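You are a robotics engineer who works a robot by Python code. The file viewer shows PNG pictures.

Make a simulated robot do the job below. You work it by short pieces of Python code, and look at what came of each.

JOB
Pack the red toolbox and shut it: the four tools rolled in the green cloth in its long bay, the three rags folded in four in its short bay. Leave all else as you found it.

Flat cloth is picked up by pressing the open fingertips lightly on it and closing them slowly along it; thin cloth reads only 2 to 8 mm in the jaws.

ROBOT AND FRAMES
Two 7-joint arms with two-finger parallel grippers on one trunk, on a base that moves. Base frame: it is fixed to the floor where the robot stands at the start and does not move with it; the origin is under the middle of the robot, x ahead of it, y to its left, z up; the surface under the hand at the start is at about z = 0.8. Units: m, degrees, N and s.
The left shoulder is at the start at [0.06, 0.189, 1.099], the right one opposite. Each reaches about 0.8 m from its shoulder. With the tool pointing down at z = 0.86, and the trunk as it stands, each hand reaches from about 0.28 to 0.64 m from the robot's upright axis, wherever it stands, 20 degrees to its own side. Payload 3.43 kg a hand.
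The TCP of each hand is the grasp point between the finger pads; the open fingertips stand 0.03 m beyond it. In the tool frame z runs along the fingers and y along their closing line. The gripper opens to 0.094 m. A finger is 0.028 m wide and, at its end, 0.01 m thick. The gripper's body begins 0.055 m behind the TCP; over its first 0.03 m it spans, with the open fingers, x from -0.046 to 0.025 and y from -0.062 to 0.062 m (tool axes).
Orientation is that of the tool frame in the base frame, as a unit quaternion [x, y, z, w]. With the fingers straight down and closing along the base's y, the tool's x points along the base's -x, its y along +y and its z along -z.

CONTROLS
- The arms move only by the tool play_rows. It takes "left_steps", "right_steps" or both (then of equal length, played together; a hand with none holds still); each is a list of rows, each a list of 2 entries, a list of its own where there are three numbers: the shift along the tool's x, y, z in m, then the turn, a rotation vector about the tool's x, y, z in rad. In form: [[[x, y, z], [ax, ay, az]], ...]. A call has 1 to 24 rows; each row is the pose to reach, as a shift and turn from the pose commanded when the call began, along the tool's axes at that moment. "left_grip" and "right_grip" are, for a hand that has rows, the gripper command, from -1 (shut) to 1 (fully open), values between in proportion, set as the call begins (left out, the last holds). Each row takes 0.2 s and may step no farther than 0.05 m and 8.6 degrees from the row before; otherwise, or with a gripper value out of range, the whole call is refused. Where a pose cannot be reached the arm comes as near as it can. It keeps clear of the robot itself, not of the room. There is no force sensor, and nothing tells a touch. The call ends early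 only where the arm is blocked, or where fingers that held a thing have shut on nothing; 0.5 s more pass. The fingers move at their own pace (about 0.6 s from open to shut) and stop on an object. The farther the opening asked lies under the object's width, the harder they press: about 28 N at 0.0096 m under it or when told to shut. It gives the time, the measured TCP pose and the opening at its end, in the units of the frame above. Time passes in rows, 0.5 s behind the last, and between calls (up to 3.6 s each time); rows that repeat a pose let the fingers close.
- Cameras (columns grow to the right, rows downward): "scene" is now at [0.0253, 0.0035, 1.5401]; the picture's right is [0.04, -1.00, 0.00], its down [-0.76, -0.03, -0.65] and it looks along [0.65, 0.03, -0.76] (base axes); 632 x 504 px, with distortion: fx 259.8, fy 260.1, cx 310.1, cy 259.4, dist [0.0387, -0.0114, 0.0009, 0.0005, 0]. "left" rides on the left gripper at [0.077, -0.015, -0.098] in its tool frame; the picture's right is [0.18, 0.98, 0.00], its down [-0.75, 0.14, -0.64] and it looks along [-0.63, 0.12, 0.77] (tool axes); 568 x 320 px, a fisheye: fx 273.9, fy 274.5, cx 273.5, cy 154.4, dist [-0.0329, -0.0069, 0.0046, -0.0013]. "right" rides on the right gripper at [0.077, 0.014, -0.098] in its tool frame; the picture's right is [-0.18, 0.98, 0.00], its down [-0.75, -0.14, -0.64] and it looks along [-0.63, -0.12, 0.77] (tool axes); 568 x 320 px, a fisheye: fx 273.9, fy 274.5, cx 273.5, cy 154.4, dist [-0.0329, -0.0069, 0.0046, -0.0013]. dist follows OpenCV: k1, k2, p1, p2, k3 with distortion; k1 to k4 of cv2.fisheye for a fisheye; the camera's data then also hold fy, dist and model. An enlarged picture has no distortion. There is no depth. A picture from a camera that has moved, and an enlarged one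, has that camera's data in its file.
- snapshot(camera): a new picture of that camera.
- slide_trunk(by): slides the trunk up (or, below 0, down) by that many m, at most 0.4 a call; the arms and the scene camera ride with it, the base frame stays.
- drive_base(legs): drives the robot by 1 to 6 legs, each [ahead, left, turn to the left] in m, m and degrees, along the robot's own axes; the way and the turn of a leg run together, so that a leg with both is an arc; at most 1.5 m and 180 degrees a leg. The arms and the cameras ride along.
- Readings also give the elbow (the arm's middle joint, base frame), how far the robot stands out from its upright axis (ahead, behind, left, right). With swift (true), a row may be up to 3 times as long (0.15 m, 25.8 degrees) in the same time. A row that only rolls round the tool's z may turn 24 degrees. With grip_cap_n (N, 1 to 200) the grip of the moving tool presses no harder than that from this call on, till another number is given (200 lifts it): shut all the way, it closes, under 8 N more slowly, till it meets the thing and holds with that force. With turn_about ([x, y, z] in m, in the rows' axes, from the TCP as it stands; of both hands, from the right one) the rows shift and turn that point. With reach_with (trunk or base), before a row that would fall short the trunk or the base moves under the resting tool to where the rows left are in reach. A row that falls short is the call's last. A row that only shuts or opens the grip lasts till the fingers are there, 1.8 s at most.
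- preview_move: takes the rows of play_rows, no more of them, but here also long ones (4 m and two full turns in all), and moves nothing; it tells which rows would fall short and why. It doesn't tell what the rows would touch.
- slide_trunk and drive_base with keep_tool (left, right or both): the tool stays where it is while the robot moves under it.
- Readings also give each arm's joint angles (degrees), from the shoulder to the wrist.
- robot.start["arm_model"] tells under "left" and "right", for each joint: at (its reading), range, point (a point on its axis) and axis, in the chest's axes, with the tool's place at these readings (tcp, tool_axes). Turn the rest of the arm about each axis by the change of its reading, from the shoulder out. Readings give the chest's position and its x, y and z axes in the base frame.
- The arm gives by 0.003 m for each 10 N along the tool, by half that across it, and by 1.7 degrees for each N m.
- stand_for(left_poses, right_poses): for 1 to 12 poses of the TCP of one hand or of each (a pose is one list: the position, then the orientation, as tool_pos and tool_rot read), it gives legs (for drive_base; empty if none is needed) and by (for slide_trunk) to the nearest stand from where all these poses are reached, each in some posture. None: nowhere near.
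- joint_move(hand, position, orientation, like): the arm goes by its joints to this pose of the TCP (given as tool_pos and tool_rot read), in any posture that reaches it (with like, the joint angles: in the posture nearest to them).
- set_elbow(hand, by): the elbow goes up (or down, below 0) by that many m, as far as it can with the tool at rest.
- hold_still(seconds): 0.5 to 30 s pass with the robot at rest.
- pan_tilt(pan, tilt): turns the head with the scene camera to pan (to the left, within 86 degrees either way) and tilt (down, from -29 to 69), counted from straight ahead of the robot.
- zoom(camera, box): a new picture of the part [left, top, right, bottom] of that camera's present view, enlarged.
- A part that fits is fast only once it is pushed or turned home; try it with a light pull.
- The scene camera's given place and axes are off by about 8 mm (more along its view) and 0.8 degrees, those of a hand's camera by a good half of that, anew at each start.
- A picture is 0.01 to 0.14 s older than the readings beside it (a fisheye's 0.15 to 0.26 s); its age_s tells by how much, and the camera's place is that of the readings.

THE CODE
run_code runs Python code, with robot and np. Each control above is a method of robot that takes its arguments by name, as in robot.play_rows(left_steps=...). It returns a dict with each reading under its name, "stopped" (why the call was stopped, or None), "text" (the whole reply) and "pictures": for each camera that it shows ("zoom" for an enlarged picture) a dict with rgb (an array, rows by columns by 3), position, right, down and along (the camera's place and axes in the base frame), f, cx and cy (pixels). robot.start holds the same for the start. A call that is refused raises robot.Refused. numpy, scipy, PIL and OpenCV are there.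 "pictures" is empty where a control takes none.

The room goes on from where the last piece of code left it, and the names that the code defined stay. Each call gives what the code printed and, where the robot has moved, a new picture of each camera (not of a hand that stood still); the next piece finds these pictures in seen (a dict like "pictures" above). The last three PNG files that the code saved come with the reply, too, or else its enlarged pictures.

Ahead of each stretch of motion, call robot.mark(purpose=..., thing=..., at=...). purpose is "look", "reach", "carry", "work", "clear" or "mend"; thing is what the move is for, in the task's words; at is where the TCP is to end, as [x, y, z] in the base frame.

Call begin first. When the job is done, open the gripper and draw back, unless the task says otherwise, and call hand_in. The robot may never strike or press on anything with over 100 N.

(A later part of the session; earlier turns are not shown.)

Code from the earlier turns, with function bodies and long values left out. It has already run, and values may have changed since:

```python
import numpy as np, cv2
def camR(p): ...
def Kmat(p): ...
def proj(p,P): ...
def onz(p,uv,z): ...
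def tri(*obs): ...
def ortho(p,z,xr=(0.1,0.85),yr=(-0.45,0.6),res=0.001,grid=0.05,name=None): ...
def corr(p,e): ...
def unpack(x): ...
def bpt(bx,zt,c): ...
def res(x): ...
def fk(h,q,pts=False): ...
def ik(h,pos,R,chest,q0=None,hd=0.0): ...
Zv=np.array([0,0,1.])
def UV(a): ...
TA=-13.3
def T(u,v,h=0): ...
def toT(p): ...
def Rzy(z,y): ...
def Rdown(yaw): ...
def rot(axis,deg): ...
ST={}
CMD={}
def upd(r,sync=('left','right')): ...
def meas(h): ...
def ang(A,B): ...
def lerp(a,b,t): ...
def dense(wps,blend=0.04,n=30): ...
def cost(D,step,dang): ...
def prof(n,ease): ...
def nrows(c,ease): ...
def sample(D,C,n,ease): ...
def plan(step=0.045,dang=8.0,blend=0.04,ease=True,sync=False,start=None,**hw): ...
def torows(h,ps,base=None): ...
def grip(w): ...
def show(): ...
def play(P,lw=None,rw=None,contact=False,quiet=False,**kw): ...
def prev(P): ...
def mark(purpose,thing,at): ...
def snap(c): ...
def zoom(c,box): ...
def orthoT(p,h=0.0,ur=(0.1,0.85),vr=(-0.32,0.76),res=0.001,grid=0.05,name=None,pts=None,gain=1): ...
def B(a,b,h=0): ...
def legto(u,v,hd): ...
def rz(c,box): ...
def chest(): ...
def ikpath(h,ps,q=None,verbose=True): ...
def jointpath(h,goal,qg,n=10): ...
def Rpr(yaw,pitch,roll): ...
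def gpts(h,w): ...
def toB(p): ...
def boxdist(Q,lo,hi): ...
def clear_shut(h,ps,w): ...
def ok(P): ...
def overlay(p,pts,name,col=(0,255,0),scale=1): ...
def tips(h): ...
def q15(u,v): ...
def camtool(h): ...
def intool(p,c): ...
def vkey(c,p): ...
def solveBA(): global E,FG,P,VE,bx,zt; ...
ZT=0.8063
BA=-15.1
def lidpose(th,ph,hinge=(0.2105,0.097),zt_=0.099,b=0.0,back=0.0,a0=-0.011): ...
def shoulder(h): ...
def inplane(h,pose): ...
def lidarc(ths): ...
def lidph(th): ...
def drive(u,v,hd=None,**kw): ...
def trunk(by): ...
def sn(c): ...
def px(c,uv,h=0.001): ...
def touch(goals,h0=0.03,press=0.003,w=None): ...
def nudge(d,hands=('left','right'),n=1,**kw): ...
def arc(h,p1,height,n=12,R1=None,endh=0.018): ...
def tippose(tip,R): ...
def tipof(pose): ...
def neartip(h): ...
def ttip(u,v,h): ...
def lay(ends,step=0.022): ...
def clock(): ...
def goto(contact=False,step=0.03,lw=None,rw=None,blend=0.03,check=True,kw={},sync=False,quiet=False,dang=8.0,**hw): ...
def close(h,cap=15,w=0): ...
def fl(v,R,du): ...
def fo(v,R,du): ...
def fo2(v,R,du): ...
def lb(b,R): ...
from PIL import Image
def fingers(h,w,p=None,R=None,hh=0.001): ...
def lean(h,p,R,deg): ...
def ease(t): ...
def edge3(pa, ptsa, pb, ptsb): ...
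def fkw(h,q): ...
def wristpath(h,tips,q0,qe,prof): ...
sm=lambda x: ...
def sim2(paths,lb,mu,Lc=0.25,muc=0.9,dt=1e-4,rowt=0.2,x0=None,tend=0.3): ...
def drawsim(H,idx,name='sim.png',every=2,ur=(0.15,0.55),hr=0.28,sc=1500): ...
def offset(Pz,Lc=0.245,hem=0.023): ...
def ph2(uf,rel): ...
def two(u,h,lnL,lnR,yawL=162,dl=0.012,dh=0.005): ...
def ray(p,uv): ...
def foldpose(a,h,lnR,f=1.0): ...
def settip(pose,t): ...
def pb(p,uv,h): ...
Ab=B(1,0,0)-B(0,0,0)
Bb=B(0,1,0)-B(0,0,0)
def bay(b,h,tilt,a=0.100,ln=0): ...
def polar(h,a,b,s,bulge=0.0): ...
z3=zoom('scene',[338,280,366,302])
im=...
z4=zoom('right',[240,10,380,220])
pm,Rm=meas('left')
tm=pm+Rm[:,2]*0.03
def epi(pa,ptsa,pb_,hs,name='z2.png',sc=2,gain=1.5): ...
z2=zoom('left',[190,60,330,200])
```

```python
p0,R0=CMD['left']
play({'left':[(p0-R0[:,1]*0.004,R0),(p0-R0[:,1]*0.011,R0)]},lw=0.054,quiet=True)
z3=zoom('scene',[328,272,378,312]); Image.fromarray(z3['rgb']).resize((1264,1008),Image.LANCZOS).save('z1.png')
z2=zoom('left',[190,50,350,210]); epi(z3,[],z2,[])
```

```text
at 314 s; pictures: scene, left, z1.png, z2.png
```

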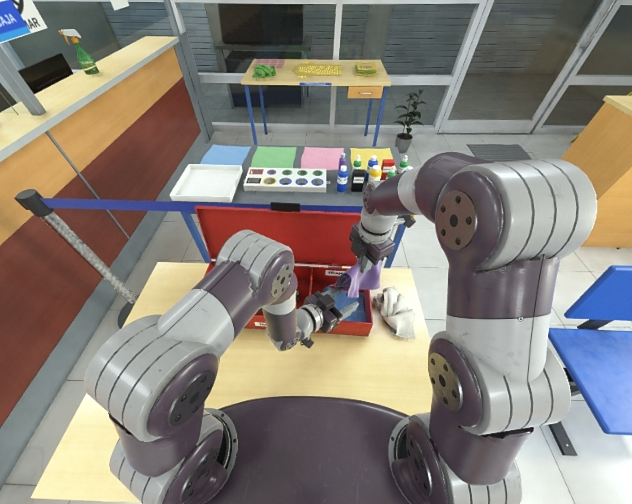

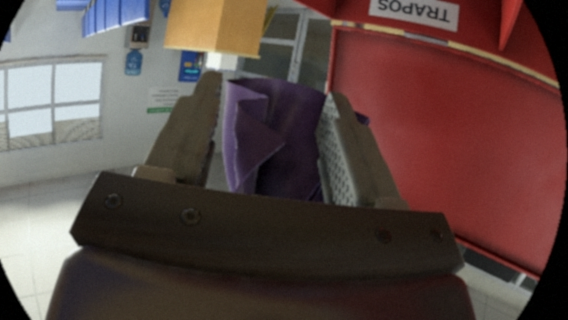

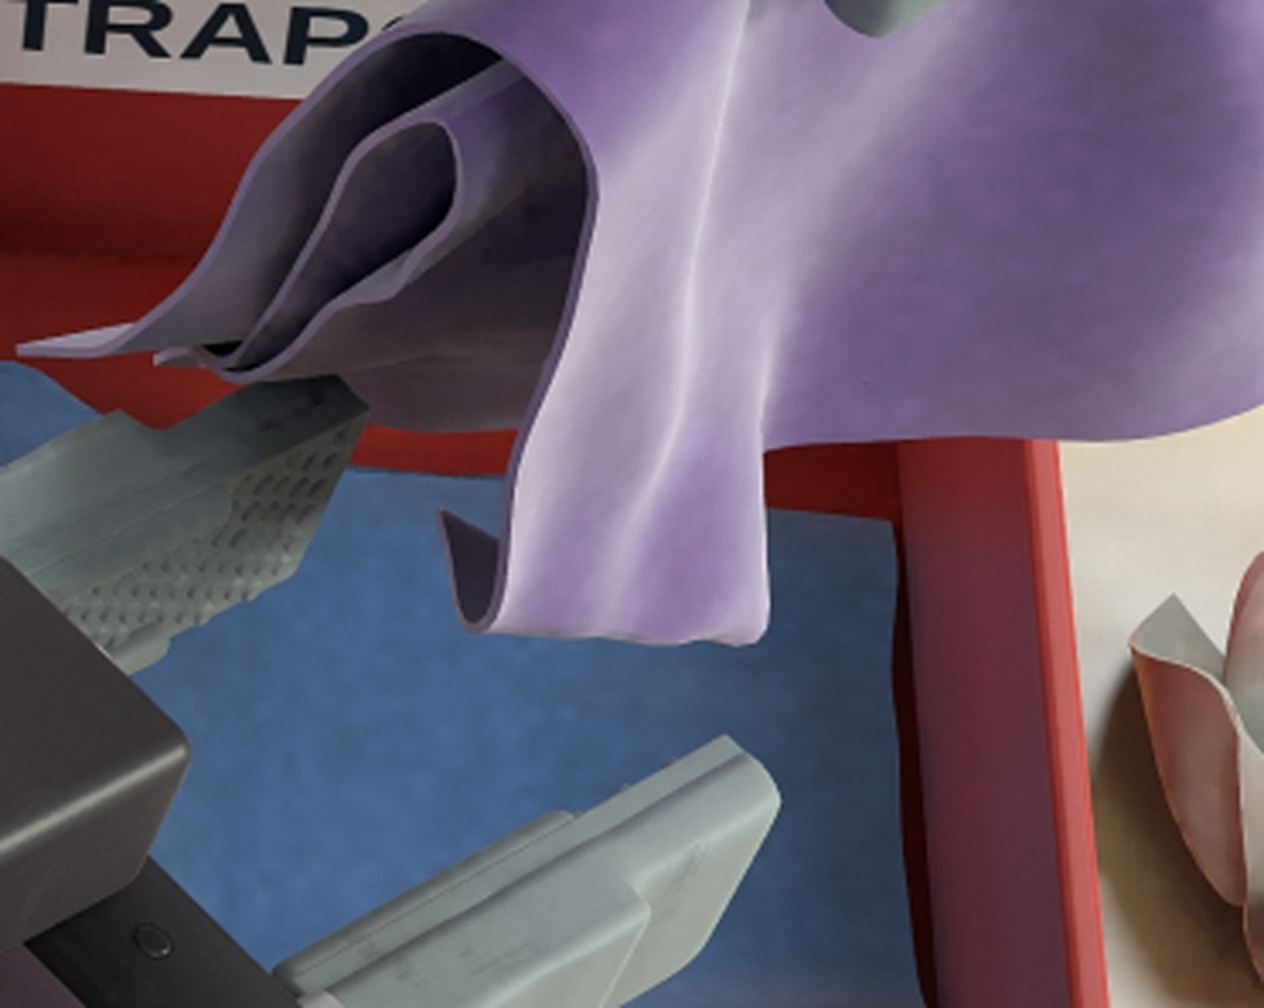

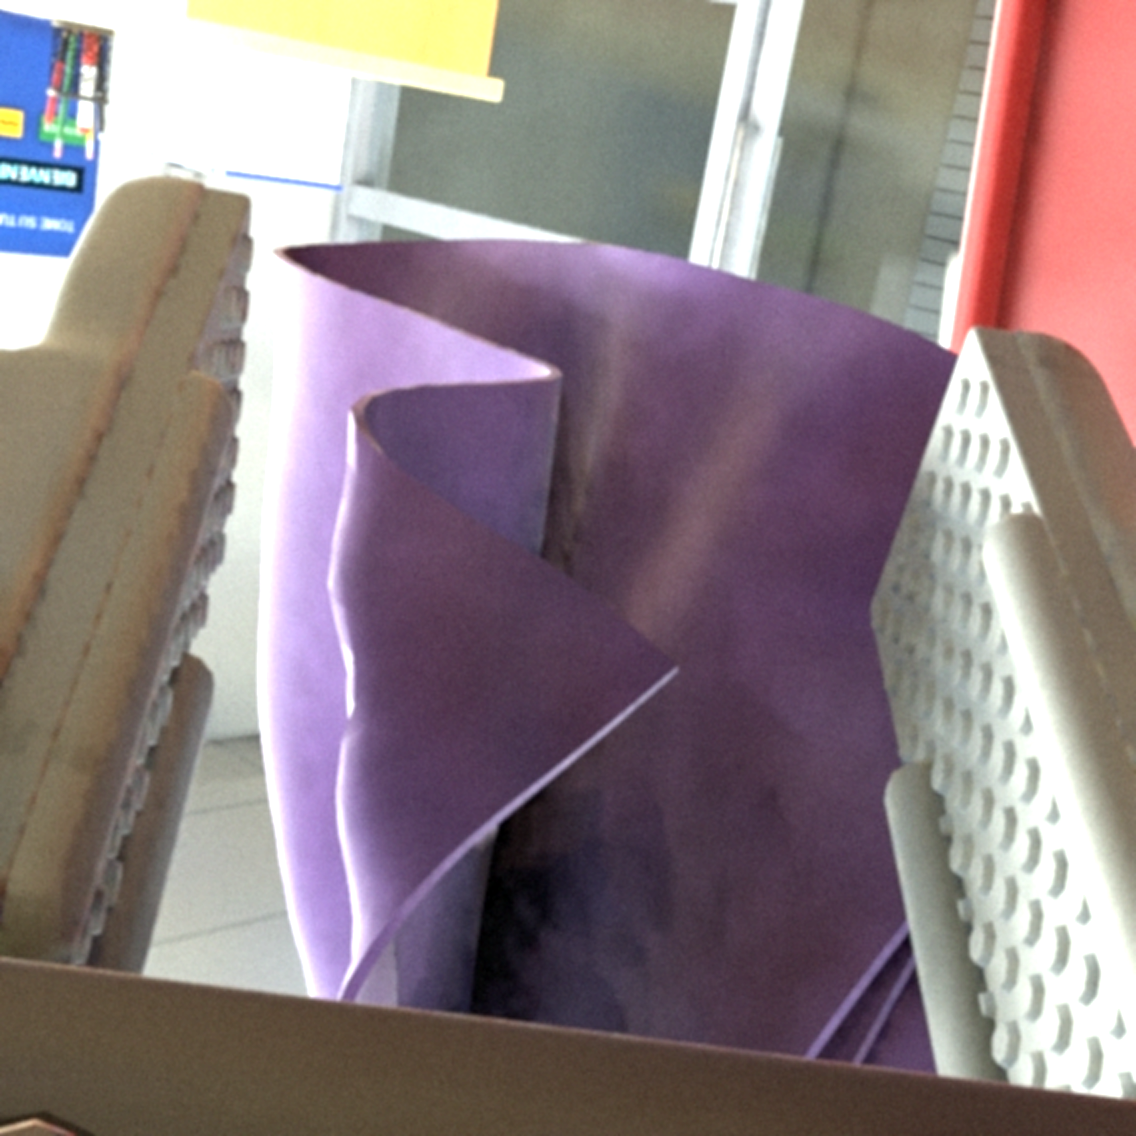

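```python
pm,Rm=meas('left'); tm=pm+Rm[:,2]*0.03; print(toT(tm))
for k,(a,b) in {'ear top':((482,630),(343,1003)),'ear low':((762,635),(358,405)),'tip':((440,508),(678,668)),'valley':((766,450),(558,373))}.items():
    c,e=tri((z3,(a[0]/2,a[1]/2)),(z2,(b[0]/2,b[1]/2))); print(k,toT(c).round(4),e,'tool(from tips)',(Rm.T@(c-tm)).round(4))
for uv in [(512,490),(548,370),(595,190)]:
    print([ (hh,(Rm.T@(onz(z3,(uv[0]/2,uv[1]/2),ZT+hh)-tm)).round(3).tolist()) for hh in (0.235,0.25,0.265,0.28)])
```

```text
[ 0.577  -0.0023  0.1768]
ear top [0.5493 0.0083 0.2188] [0.0, 0.0] tool(from tips) [-0.0305 -0.0135 -0.039 ]
ear low [ 0.5733 -0.0283  0.1816] [0.0003, 0.0003] tool(from tips) [-0.0103 -0.0201  0.0143]
tip [0.58   0.0088 0.1949] [0.0001, 0.0001] tool(from tips) [-0.0149  0.0097 -0.012 ]
valley [ 0.6007 -0.0311  0.1784] [0.0006, 0.0006] tool(from tips) [-0.0141 -0.0016  0.0345]
[(0.235, [-0.048, -0.009, -0.039]), (0.25, [-0.059, -0.015, -0.052]), (0.265, [-0.071, -0.021, -0.064]), (0.28, [-0.082, -0.027, -0.077])]
[(0.235, [-0.052, -0.001, -0.026]), (0.25, [-0.064, -0.007, -0.039]), (0.265, [-0.075, -0.013, -0.052]), (0.28, [-0.086, -0.019, -0.065])]
[(0.235, [-0.06, 0.012, -0.006]), (0.25, [-0.071, 0.006, -0.02]), (0.265, [-0.082, -0.0, -0.034]), (0.28, [-0.093, -0.007, -0.047])]
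at 314 s; pictures: none, as the robot has not moved
```

```python
p0,R0=CMD['left']
def lt(x,y,z): return (p0+R0@np.array([x,y,z]),R0)
mark('mend','purple rag, tucked corner',lt(-0.048,-0.011,-0.008)[0])
play({'left':[lt(-0.006,-0.004,-0.002),lt(-0.02,-0.005,-0.005),lt(-0.036,-0.006,-0.008),lt(-0.048,-0.010,-0.008)]},lw=0.04,quiet=True)
za=zoom('scene',[328,272,378,312])
play({'left':[lt(-0.048,-0.011,-0.008)]},lw=0.006,quiet=True); print(ST['left_width'])
zb=zoom('scene',[328,272,378,312]); z2=zoom('left',[190,20,350,180]); epi(z3,[],z2,[])
Image.fromarray(np.hstack([za['rgb'],zb['rgb']])).save('z1.png')
```

```text
0.008
at 318 s; pictures: scene, left, z2.png, z1.png
```

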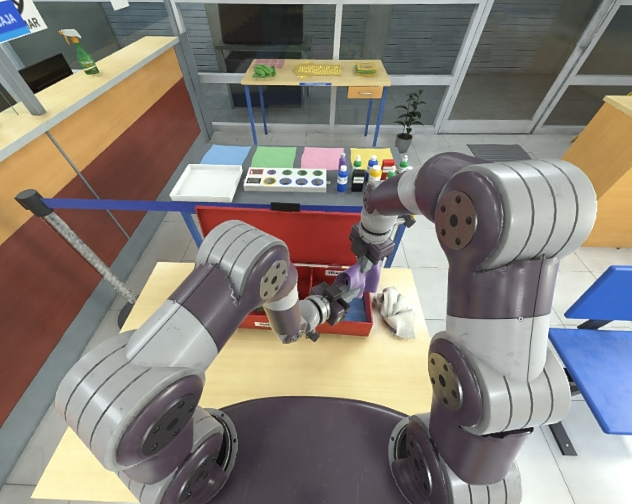

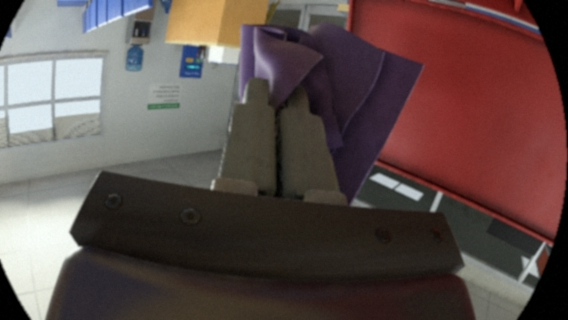

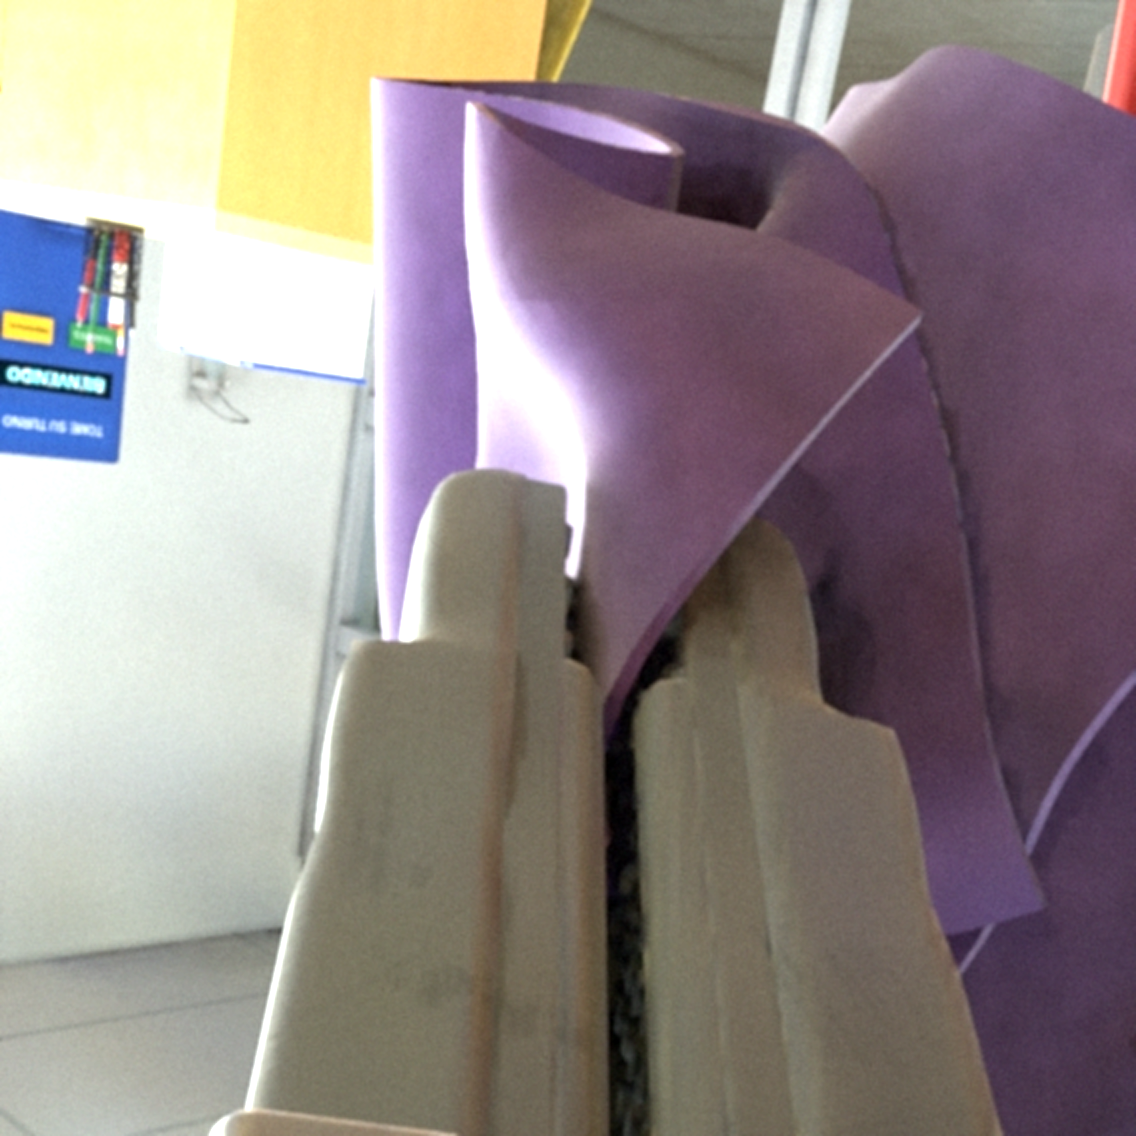

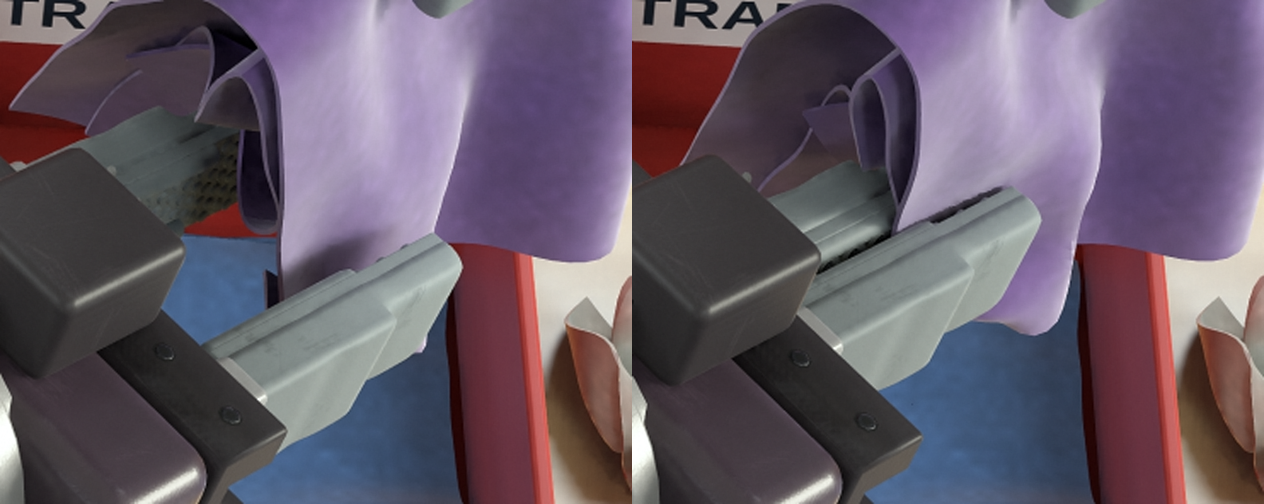

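```python
play({'left':[lt(-0.048,-0.011,-0.009),lt(-0.040,-0.011,-0.010),lt(-0.028,-0.012,-0.012),lt(-0.016,-0.014,-0.013),lt(-0.005,-0.015,-0.013)]},lw=0.0125,quiet=True); print(ST['left_width'],ST['right_width'])
z3=zoom('scene',[328,272,378,312]); Image.fromarray(z3['rgb']).resize((1264,1008),Image.LANCZOS).save('z1.png')
z2=zoom('left',[190,20,350,180]); epi(z3,[],z2,[])
```

```text
0.0122 0.0064
at 320 s; pictures: scene, left, z1.png, z2.png
```

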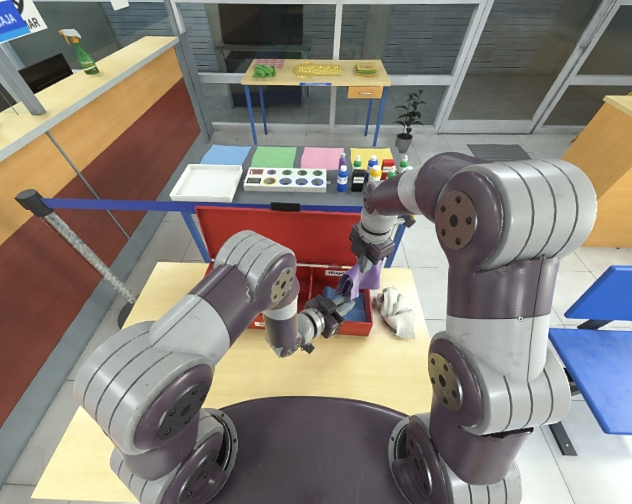

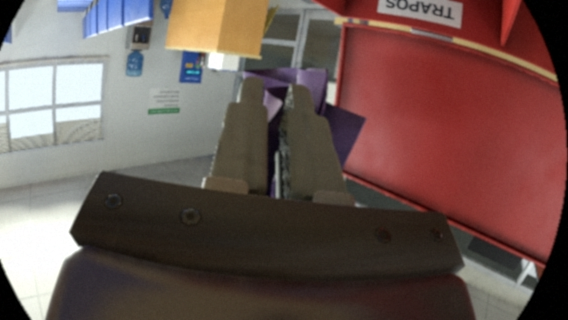

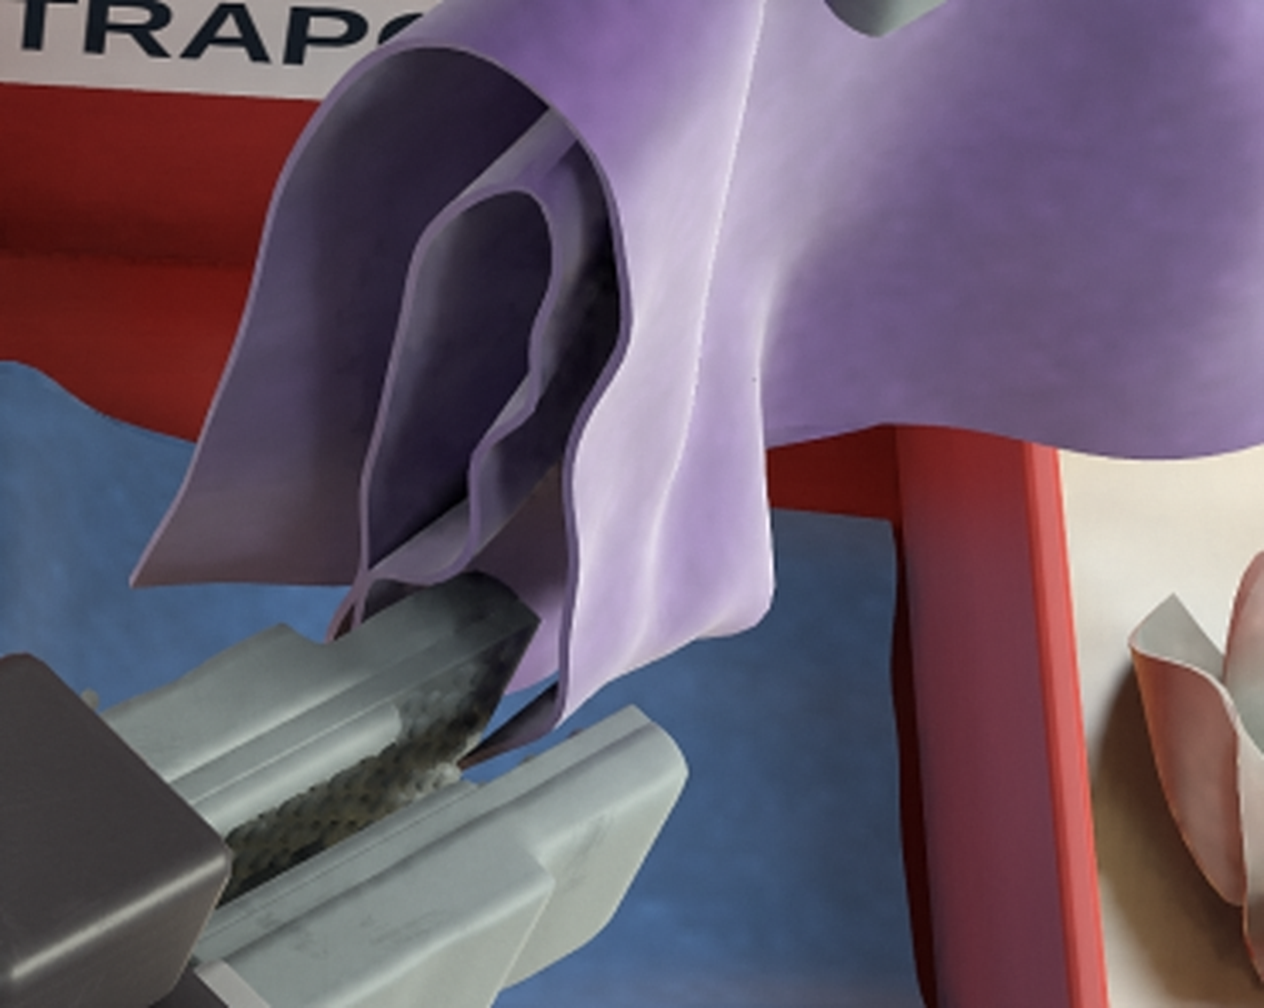

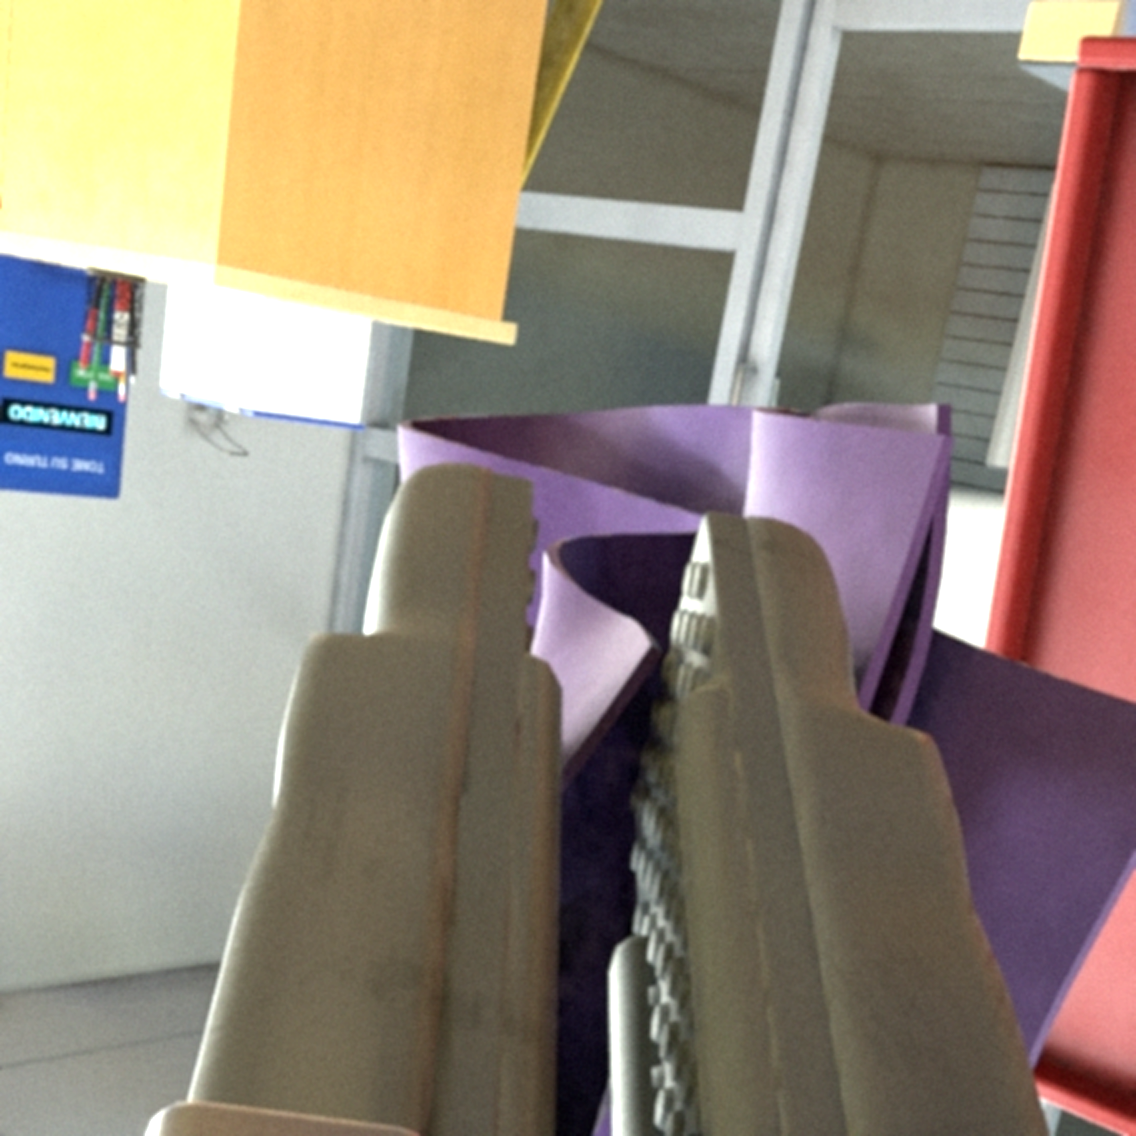

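```python
pc,Rcur=lt(-0.007,-0.015,-0.010)
play({'left':[(pc,Rcur)]},lw=0,grip_cap_n=15,quiet=True); print(ST['left_width'])
play({'left':[(pc+Rcur@np.array([-0.014*(1-np.cos(np.radians(a))),-0.014*np.sin(np.radians(a)),0]),Rcur@rot(Zv,-a)) for a in np.linspace(8.4,67,8)]},quiet=True); print(ST['left_width'],ST['right_width'])
za=zoom('scene',[328,272,378,312])
p1,R1=CMD['left']
mark('clear','purple rag',p1-Rcur[:,2]*0.08)
play({'left':[(p1,R1)]+[(p1-Rcur[:,2]*d,Rcur@rot(Zv,-a)) for d,a in [(0.004,66),(0.016,62),(0.03,55),(0.045,47),(0.058,39),(0.068,31),(0.075,23),(0.08,15)]]},lw=0.014,quiet=True)
zb=zoom('scene',[328,272,378,312]); z2=zoom('left',[190,3,350,163]); epi(z3,[],z2,[])
Image.fromarray(np.hstack([za['rgb'],zb['rgb']])).save('z1.png')
```

```text
0.0018
0.0018 0.0064
at 327 s; pictures: scene, left, z2.png, z1.png
```

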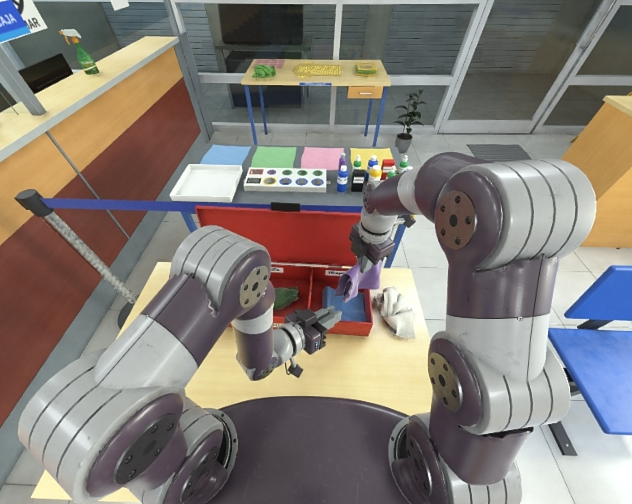

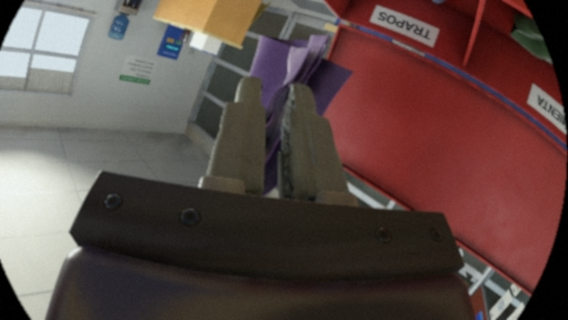

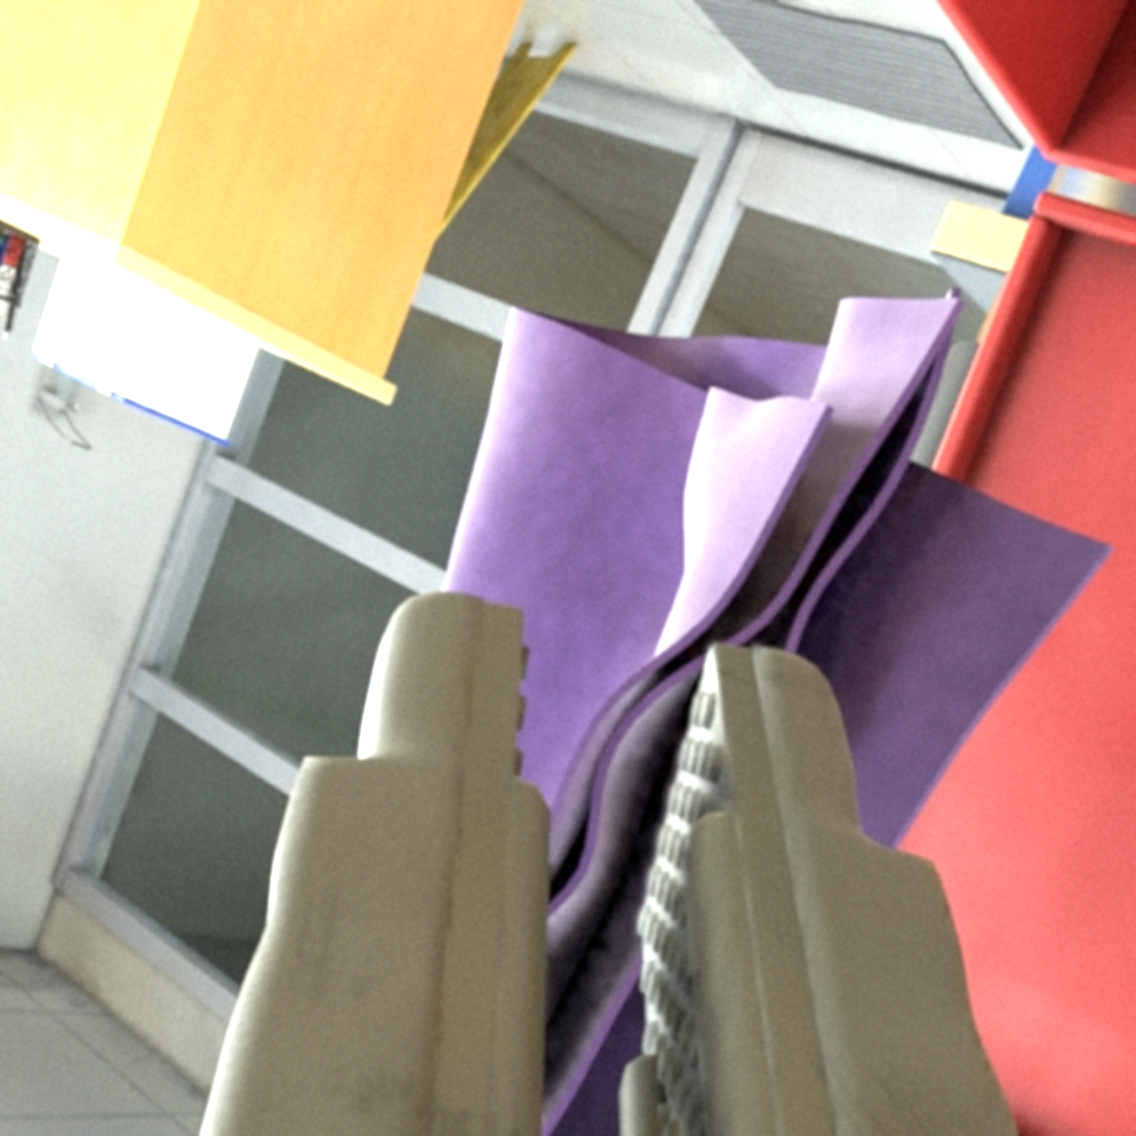

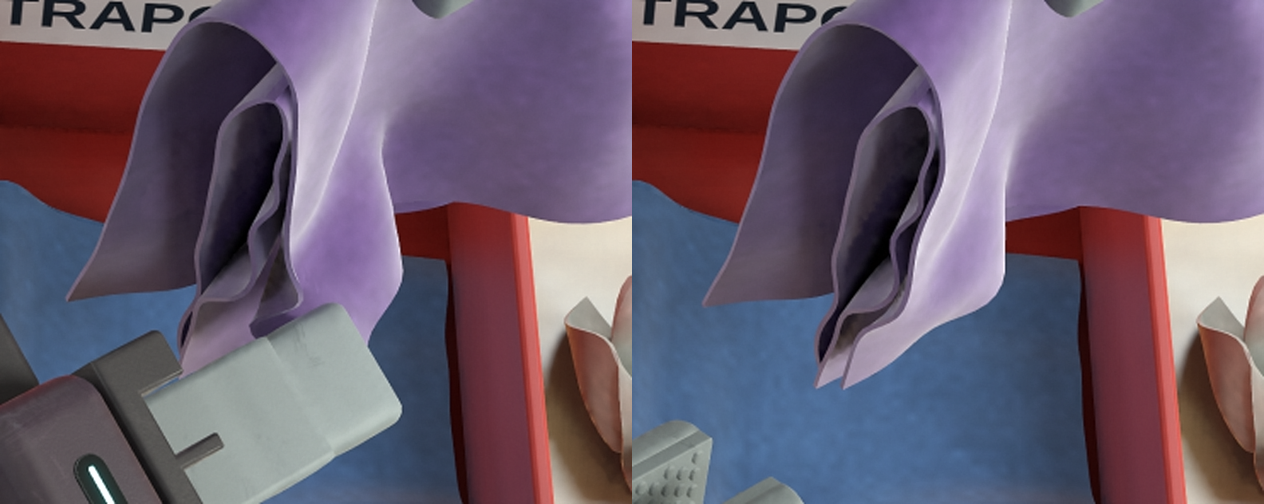

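```python
Rm_=Rdown(BA-TA+180)
def baym(b,h,tilt=0,a=0.098,ln=3):
    return tippose(B(a,b,h),rot(Ab,tilt)@rot(Bb,-ln)@Rm_)
first=plan(step=0.028,blend=0.03,dang=7.5,right=[baym(-0.15,0.215,a=0.092,ln=5),baym(-0.128,0.172),baym(-0.109,0.147)])['right']
lay_=[baym(b,h) for b,h in [(-0.107,0.135),(-0.114,0.128),(-0.13,0.121),(-0.15,0.109),(-0.171,0.09),(-0.19,0.067),(-0.204,0.045),(-0.212,0.029),(-0.215,0.022)]]
P_={'right':first+lay_}; print(len(P_['right']))
ikpath('right',P_['right'][3::4])
if ok(P_):
    mark('carry','purple rag',P_['right'][-1][0])
    play(P_)
    z1=zoom('scene',[300,265,390,337]); Image.fromarray(z1['rgb']).resize((1264,1008),Image.LANCZOS).save('z1.png')
    pr=snap('right'); Image.fromarray(pr['rgb']).resize((1136,640),Image.LANCZOS).save('r.png')
```

```text
20
[0.6156 0.0084 0.2781] [ -15   28    3  102   -2   43 -134] 0.0 0.0
[0.6342 0.0563 0.228 ] [ -20   38    4   95   -2   40 -155] 0.0 0.0
[0.6396 0.0907 0.165 ] [ -24   48    5   88   -2   36 -152] 0.0 0.0
[0.6376 0.0267 0.12  ] [ -16   49    9   92   -2   27 -160] 0.0 0.0
[ 0.6362 -0.0173  0.052 ] [ -11   57   12   90   -2   19 -165] 0.0 0.0
err {'right': ([0.0, 0.0005, -0.0004], np.float64(0.33))}
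left T [0.4836 0.059  0.2328] w 0.0138 q [-27.9, 4.0, 61.7, 122.4, -19.7, -78.0, 12.0]
right T [ 0.6361 -0.0168  0.0516] w 0.0067 q [-10.9, 55.4, 14.2, 88.7, -2.9, 18.6, -164.5]
t 331.2 base T [0.144 0.091] -13.1 chest z 1.1886 stopped None
at 331 s; pictures: scene, right, z1.png, r.png
```

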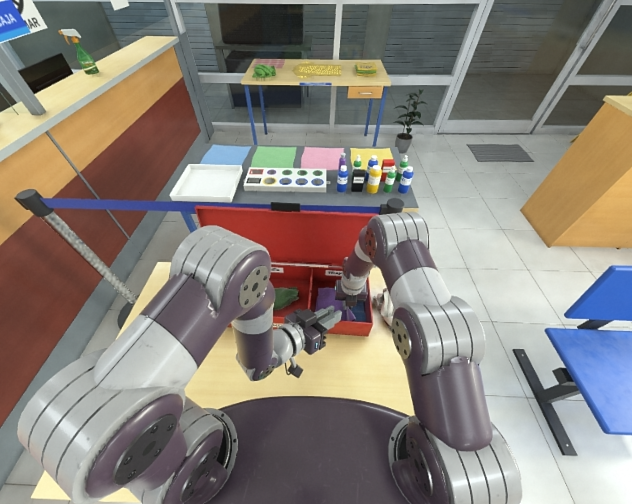

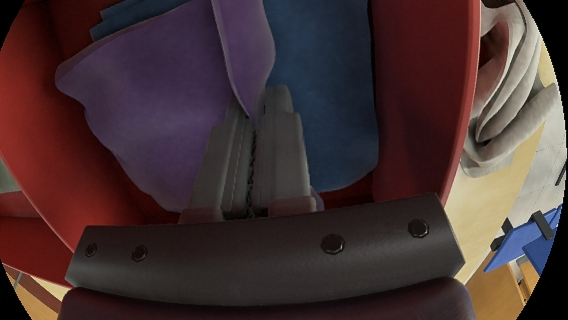

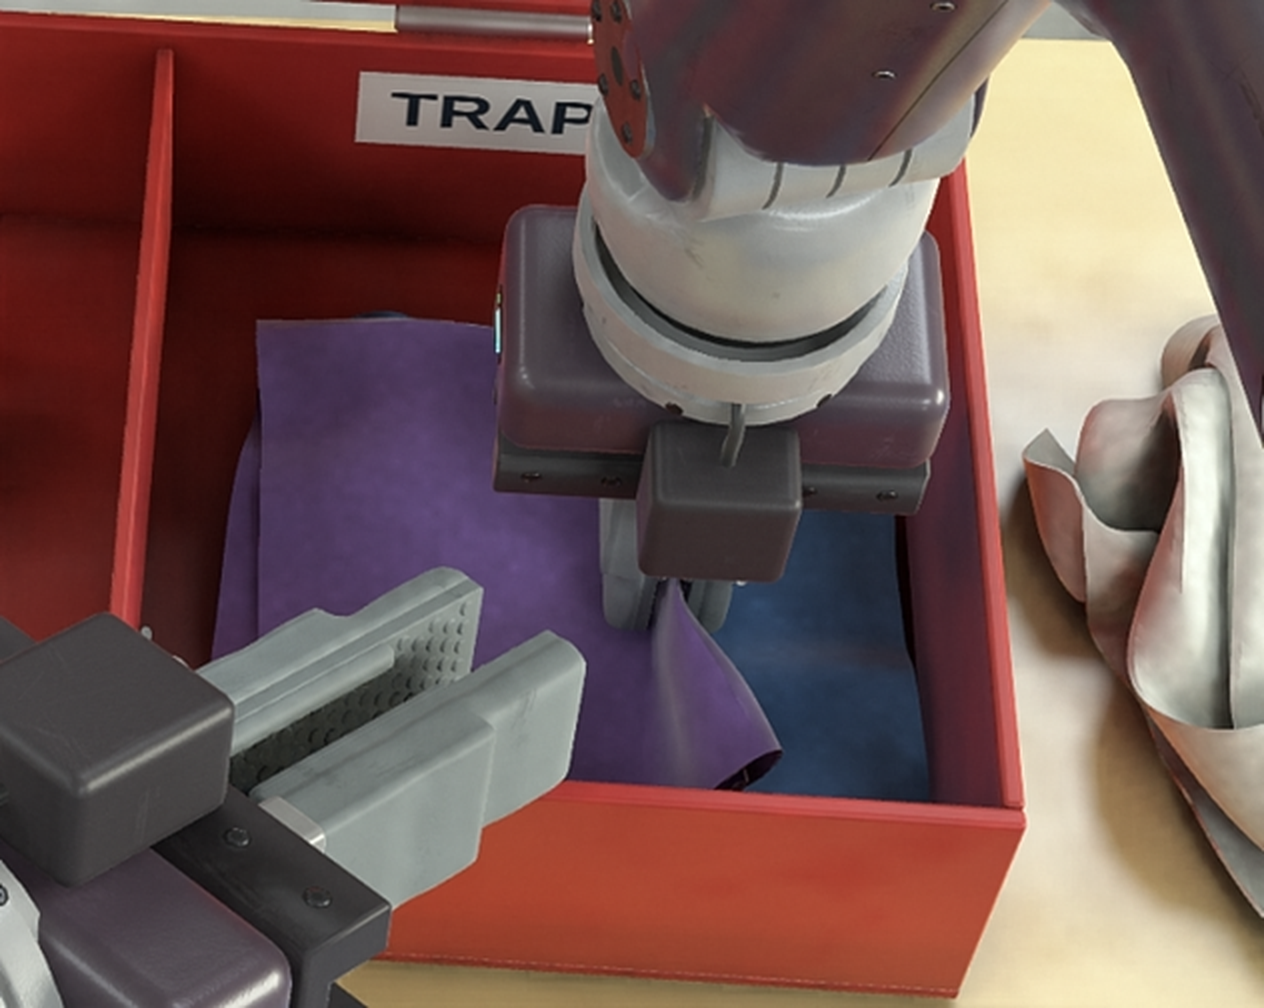

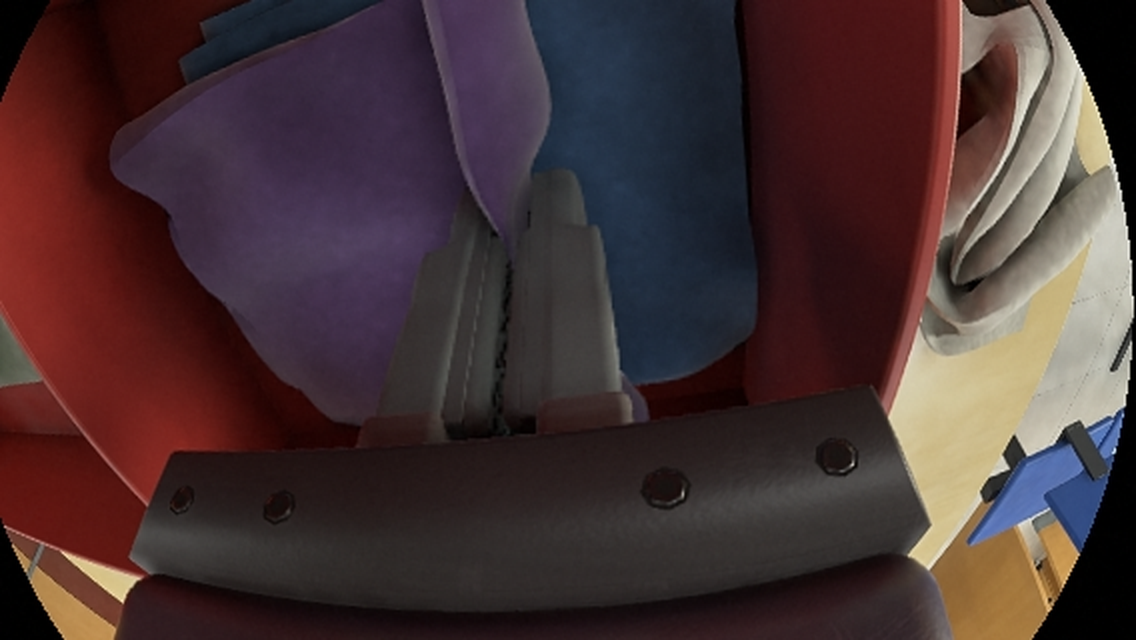

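```python
P_={'right':[baym(b,h) for b,h in [(-0.215,0.022),(-0.218,0.021),(-0.23,0.021),(-0.241,0.023),(-0.245,0.035),(-0.246,0.06),(-0.246,0.095),(-0.248,0.13),(-0.25,0.15)]]}
if ok(P_):
    mark('clear','purple rag',P_['right'][-1][0])
    play(P_,rw=0.026)
    z1=zoom('scene',[300,265,390,337]); Image.fromarray(z1['rgb']).resize((1264,1008),Image.LANCZOS).save('z1.png')
    pr=snap('right'); Image.fromarray(pr['rgb']).resize((1136,640),Image.LANCZOS).save('r.png')
```

```text
err {'right': ([0.0003, -0.0007, 0.0004], np.float64(0.53))}
left T [0.4835 0.0588 0.2328] w 0.0138 q [-27.8, 4.0, 61.7, 122.3, -19.8, -78.0, 12.0]
right T [ 0.6356 -0.0529  0.1804] w 0.0255 q [-5.7, 37.1, 10.7, 97.9, -0.1, 31.1, -172.2]
t 333.4 base T [0.144 0.091] -13.1 chest z 1.1885 stopped None
at 333 s; pictures: scene, right, z1.png, r.png
```

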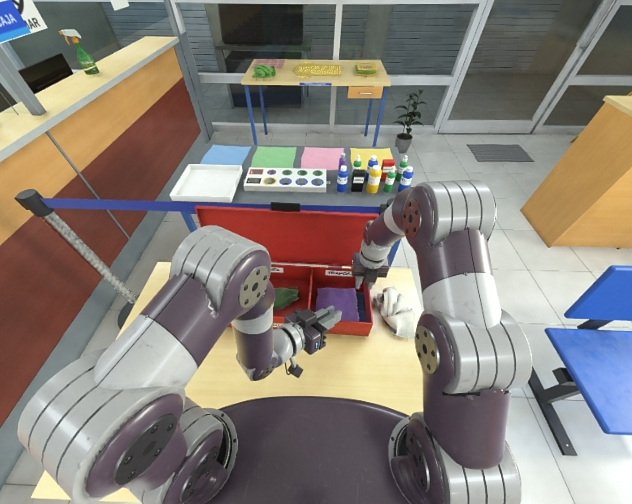

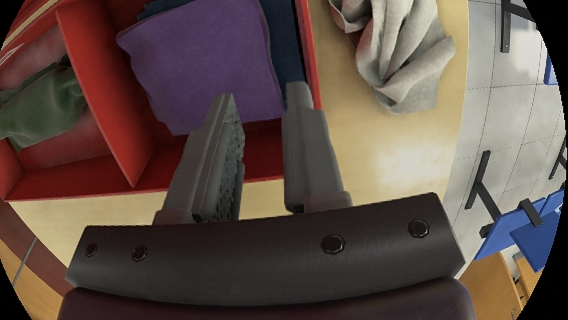

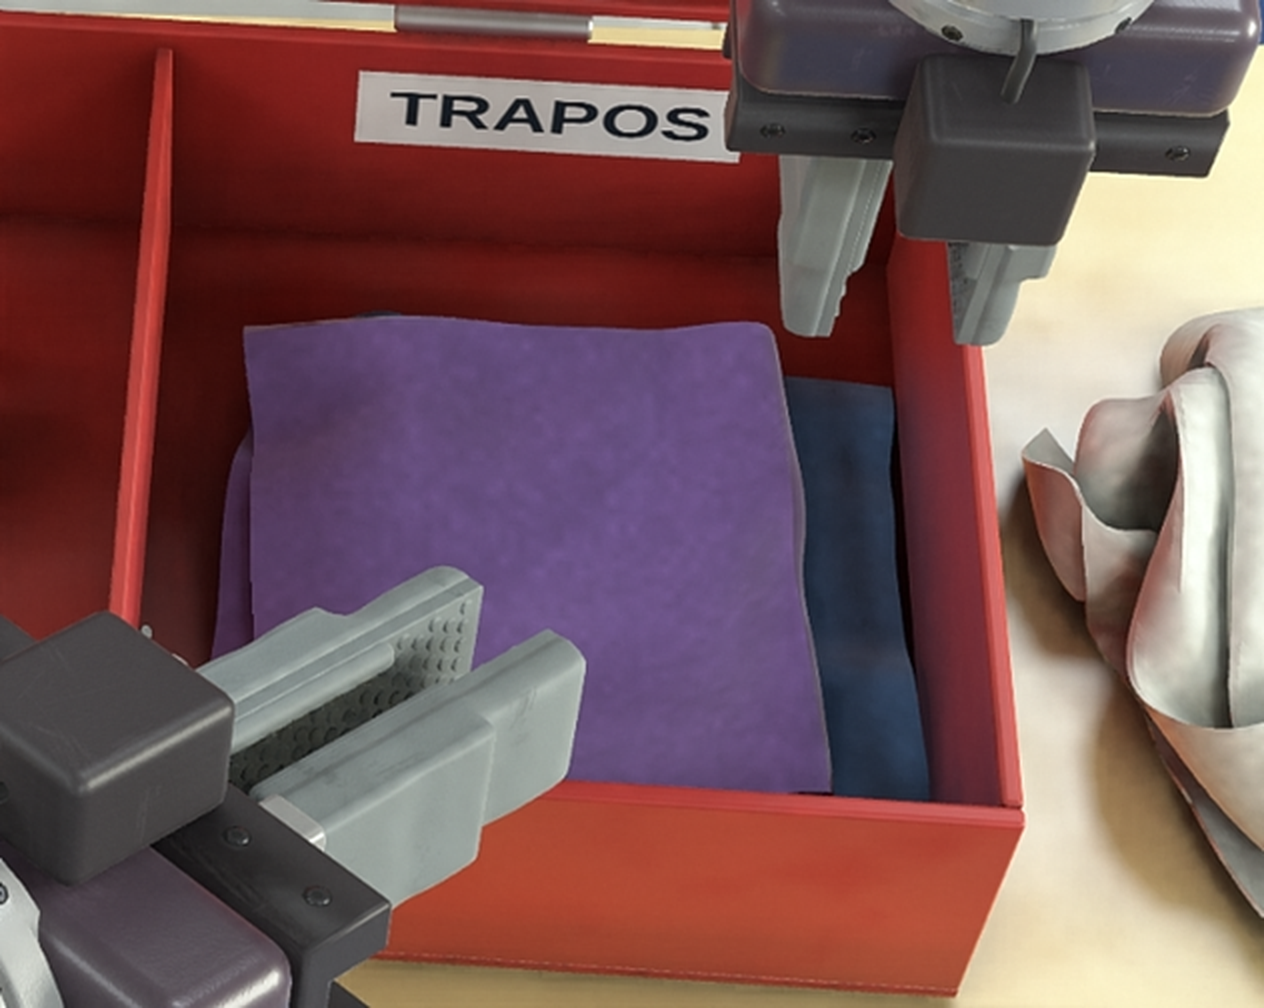

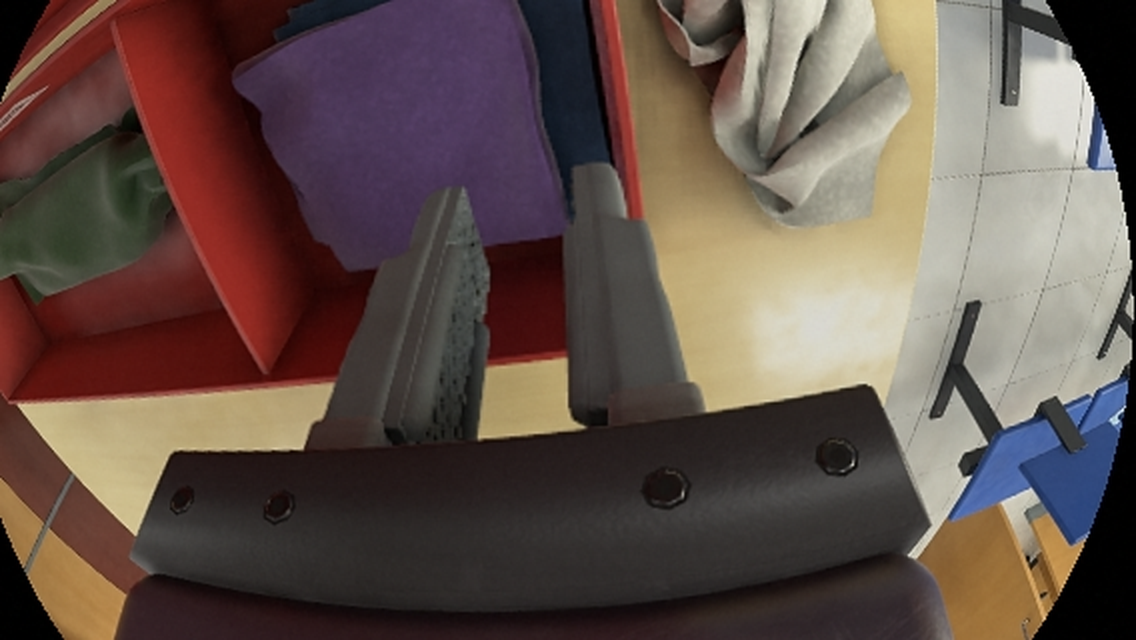

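```python
za=zoom('right',[105,3,300,150]); Image.fromarray(np.clip(za['rgb']*1.6,0,255).astype(np.uint8)).resize((1000,1000),Image.LANCZOS).save('z1.png')
zw=zoom('right',[320,3,465,125]); Image.fromarray(zw['rgb']).resize((1136,1136),Image.LANCZOS).save('z2.png')
zs=zoom('scene',[360,280,435,345]); Image.fromarray(zs['rgb']).resize((1264,1008),Image.LANCZOS).save('z3.png')
```

```text
at 333 s; pictures: z1.png, z2.png, z3.png
```

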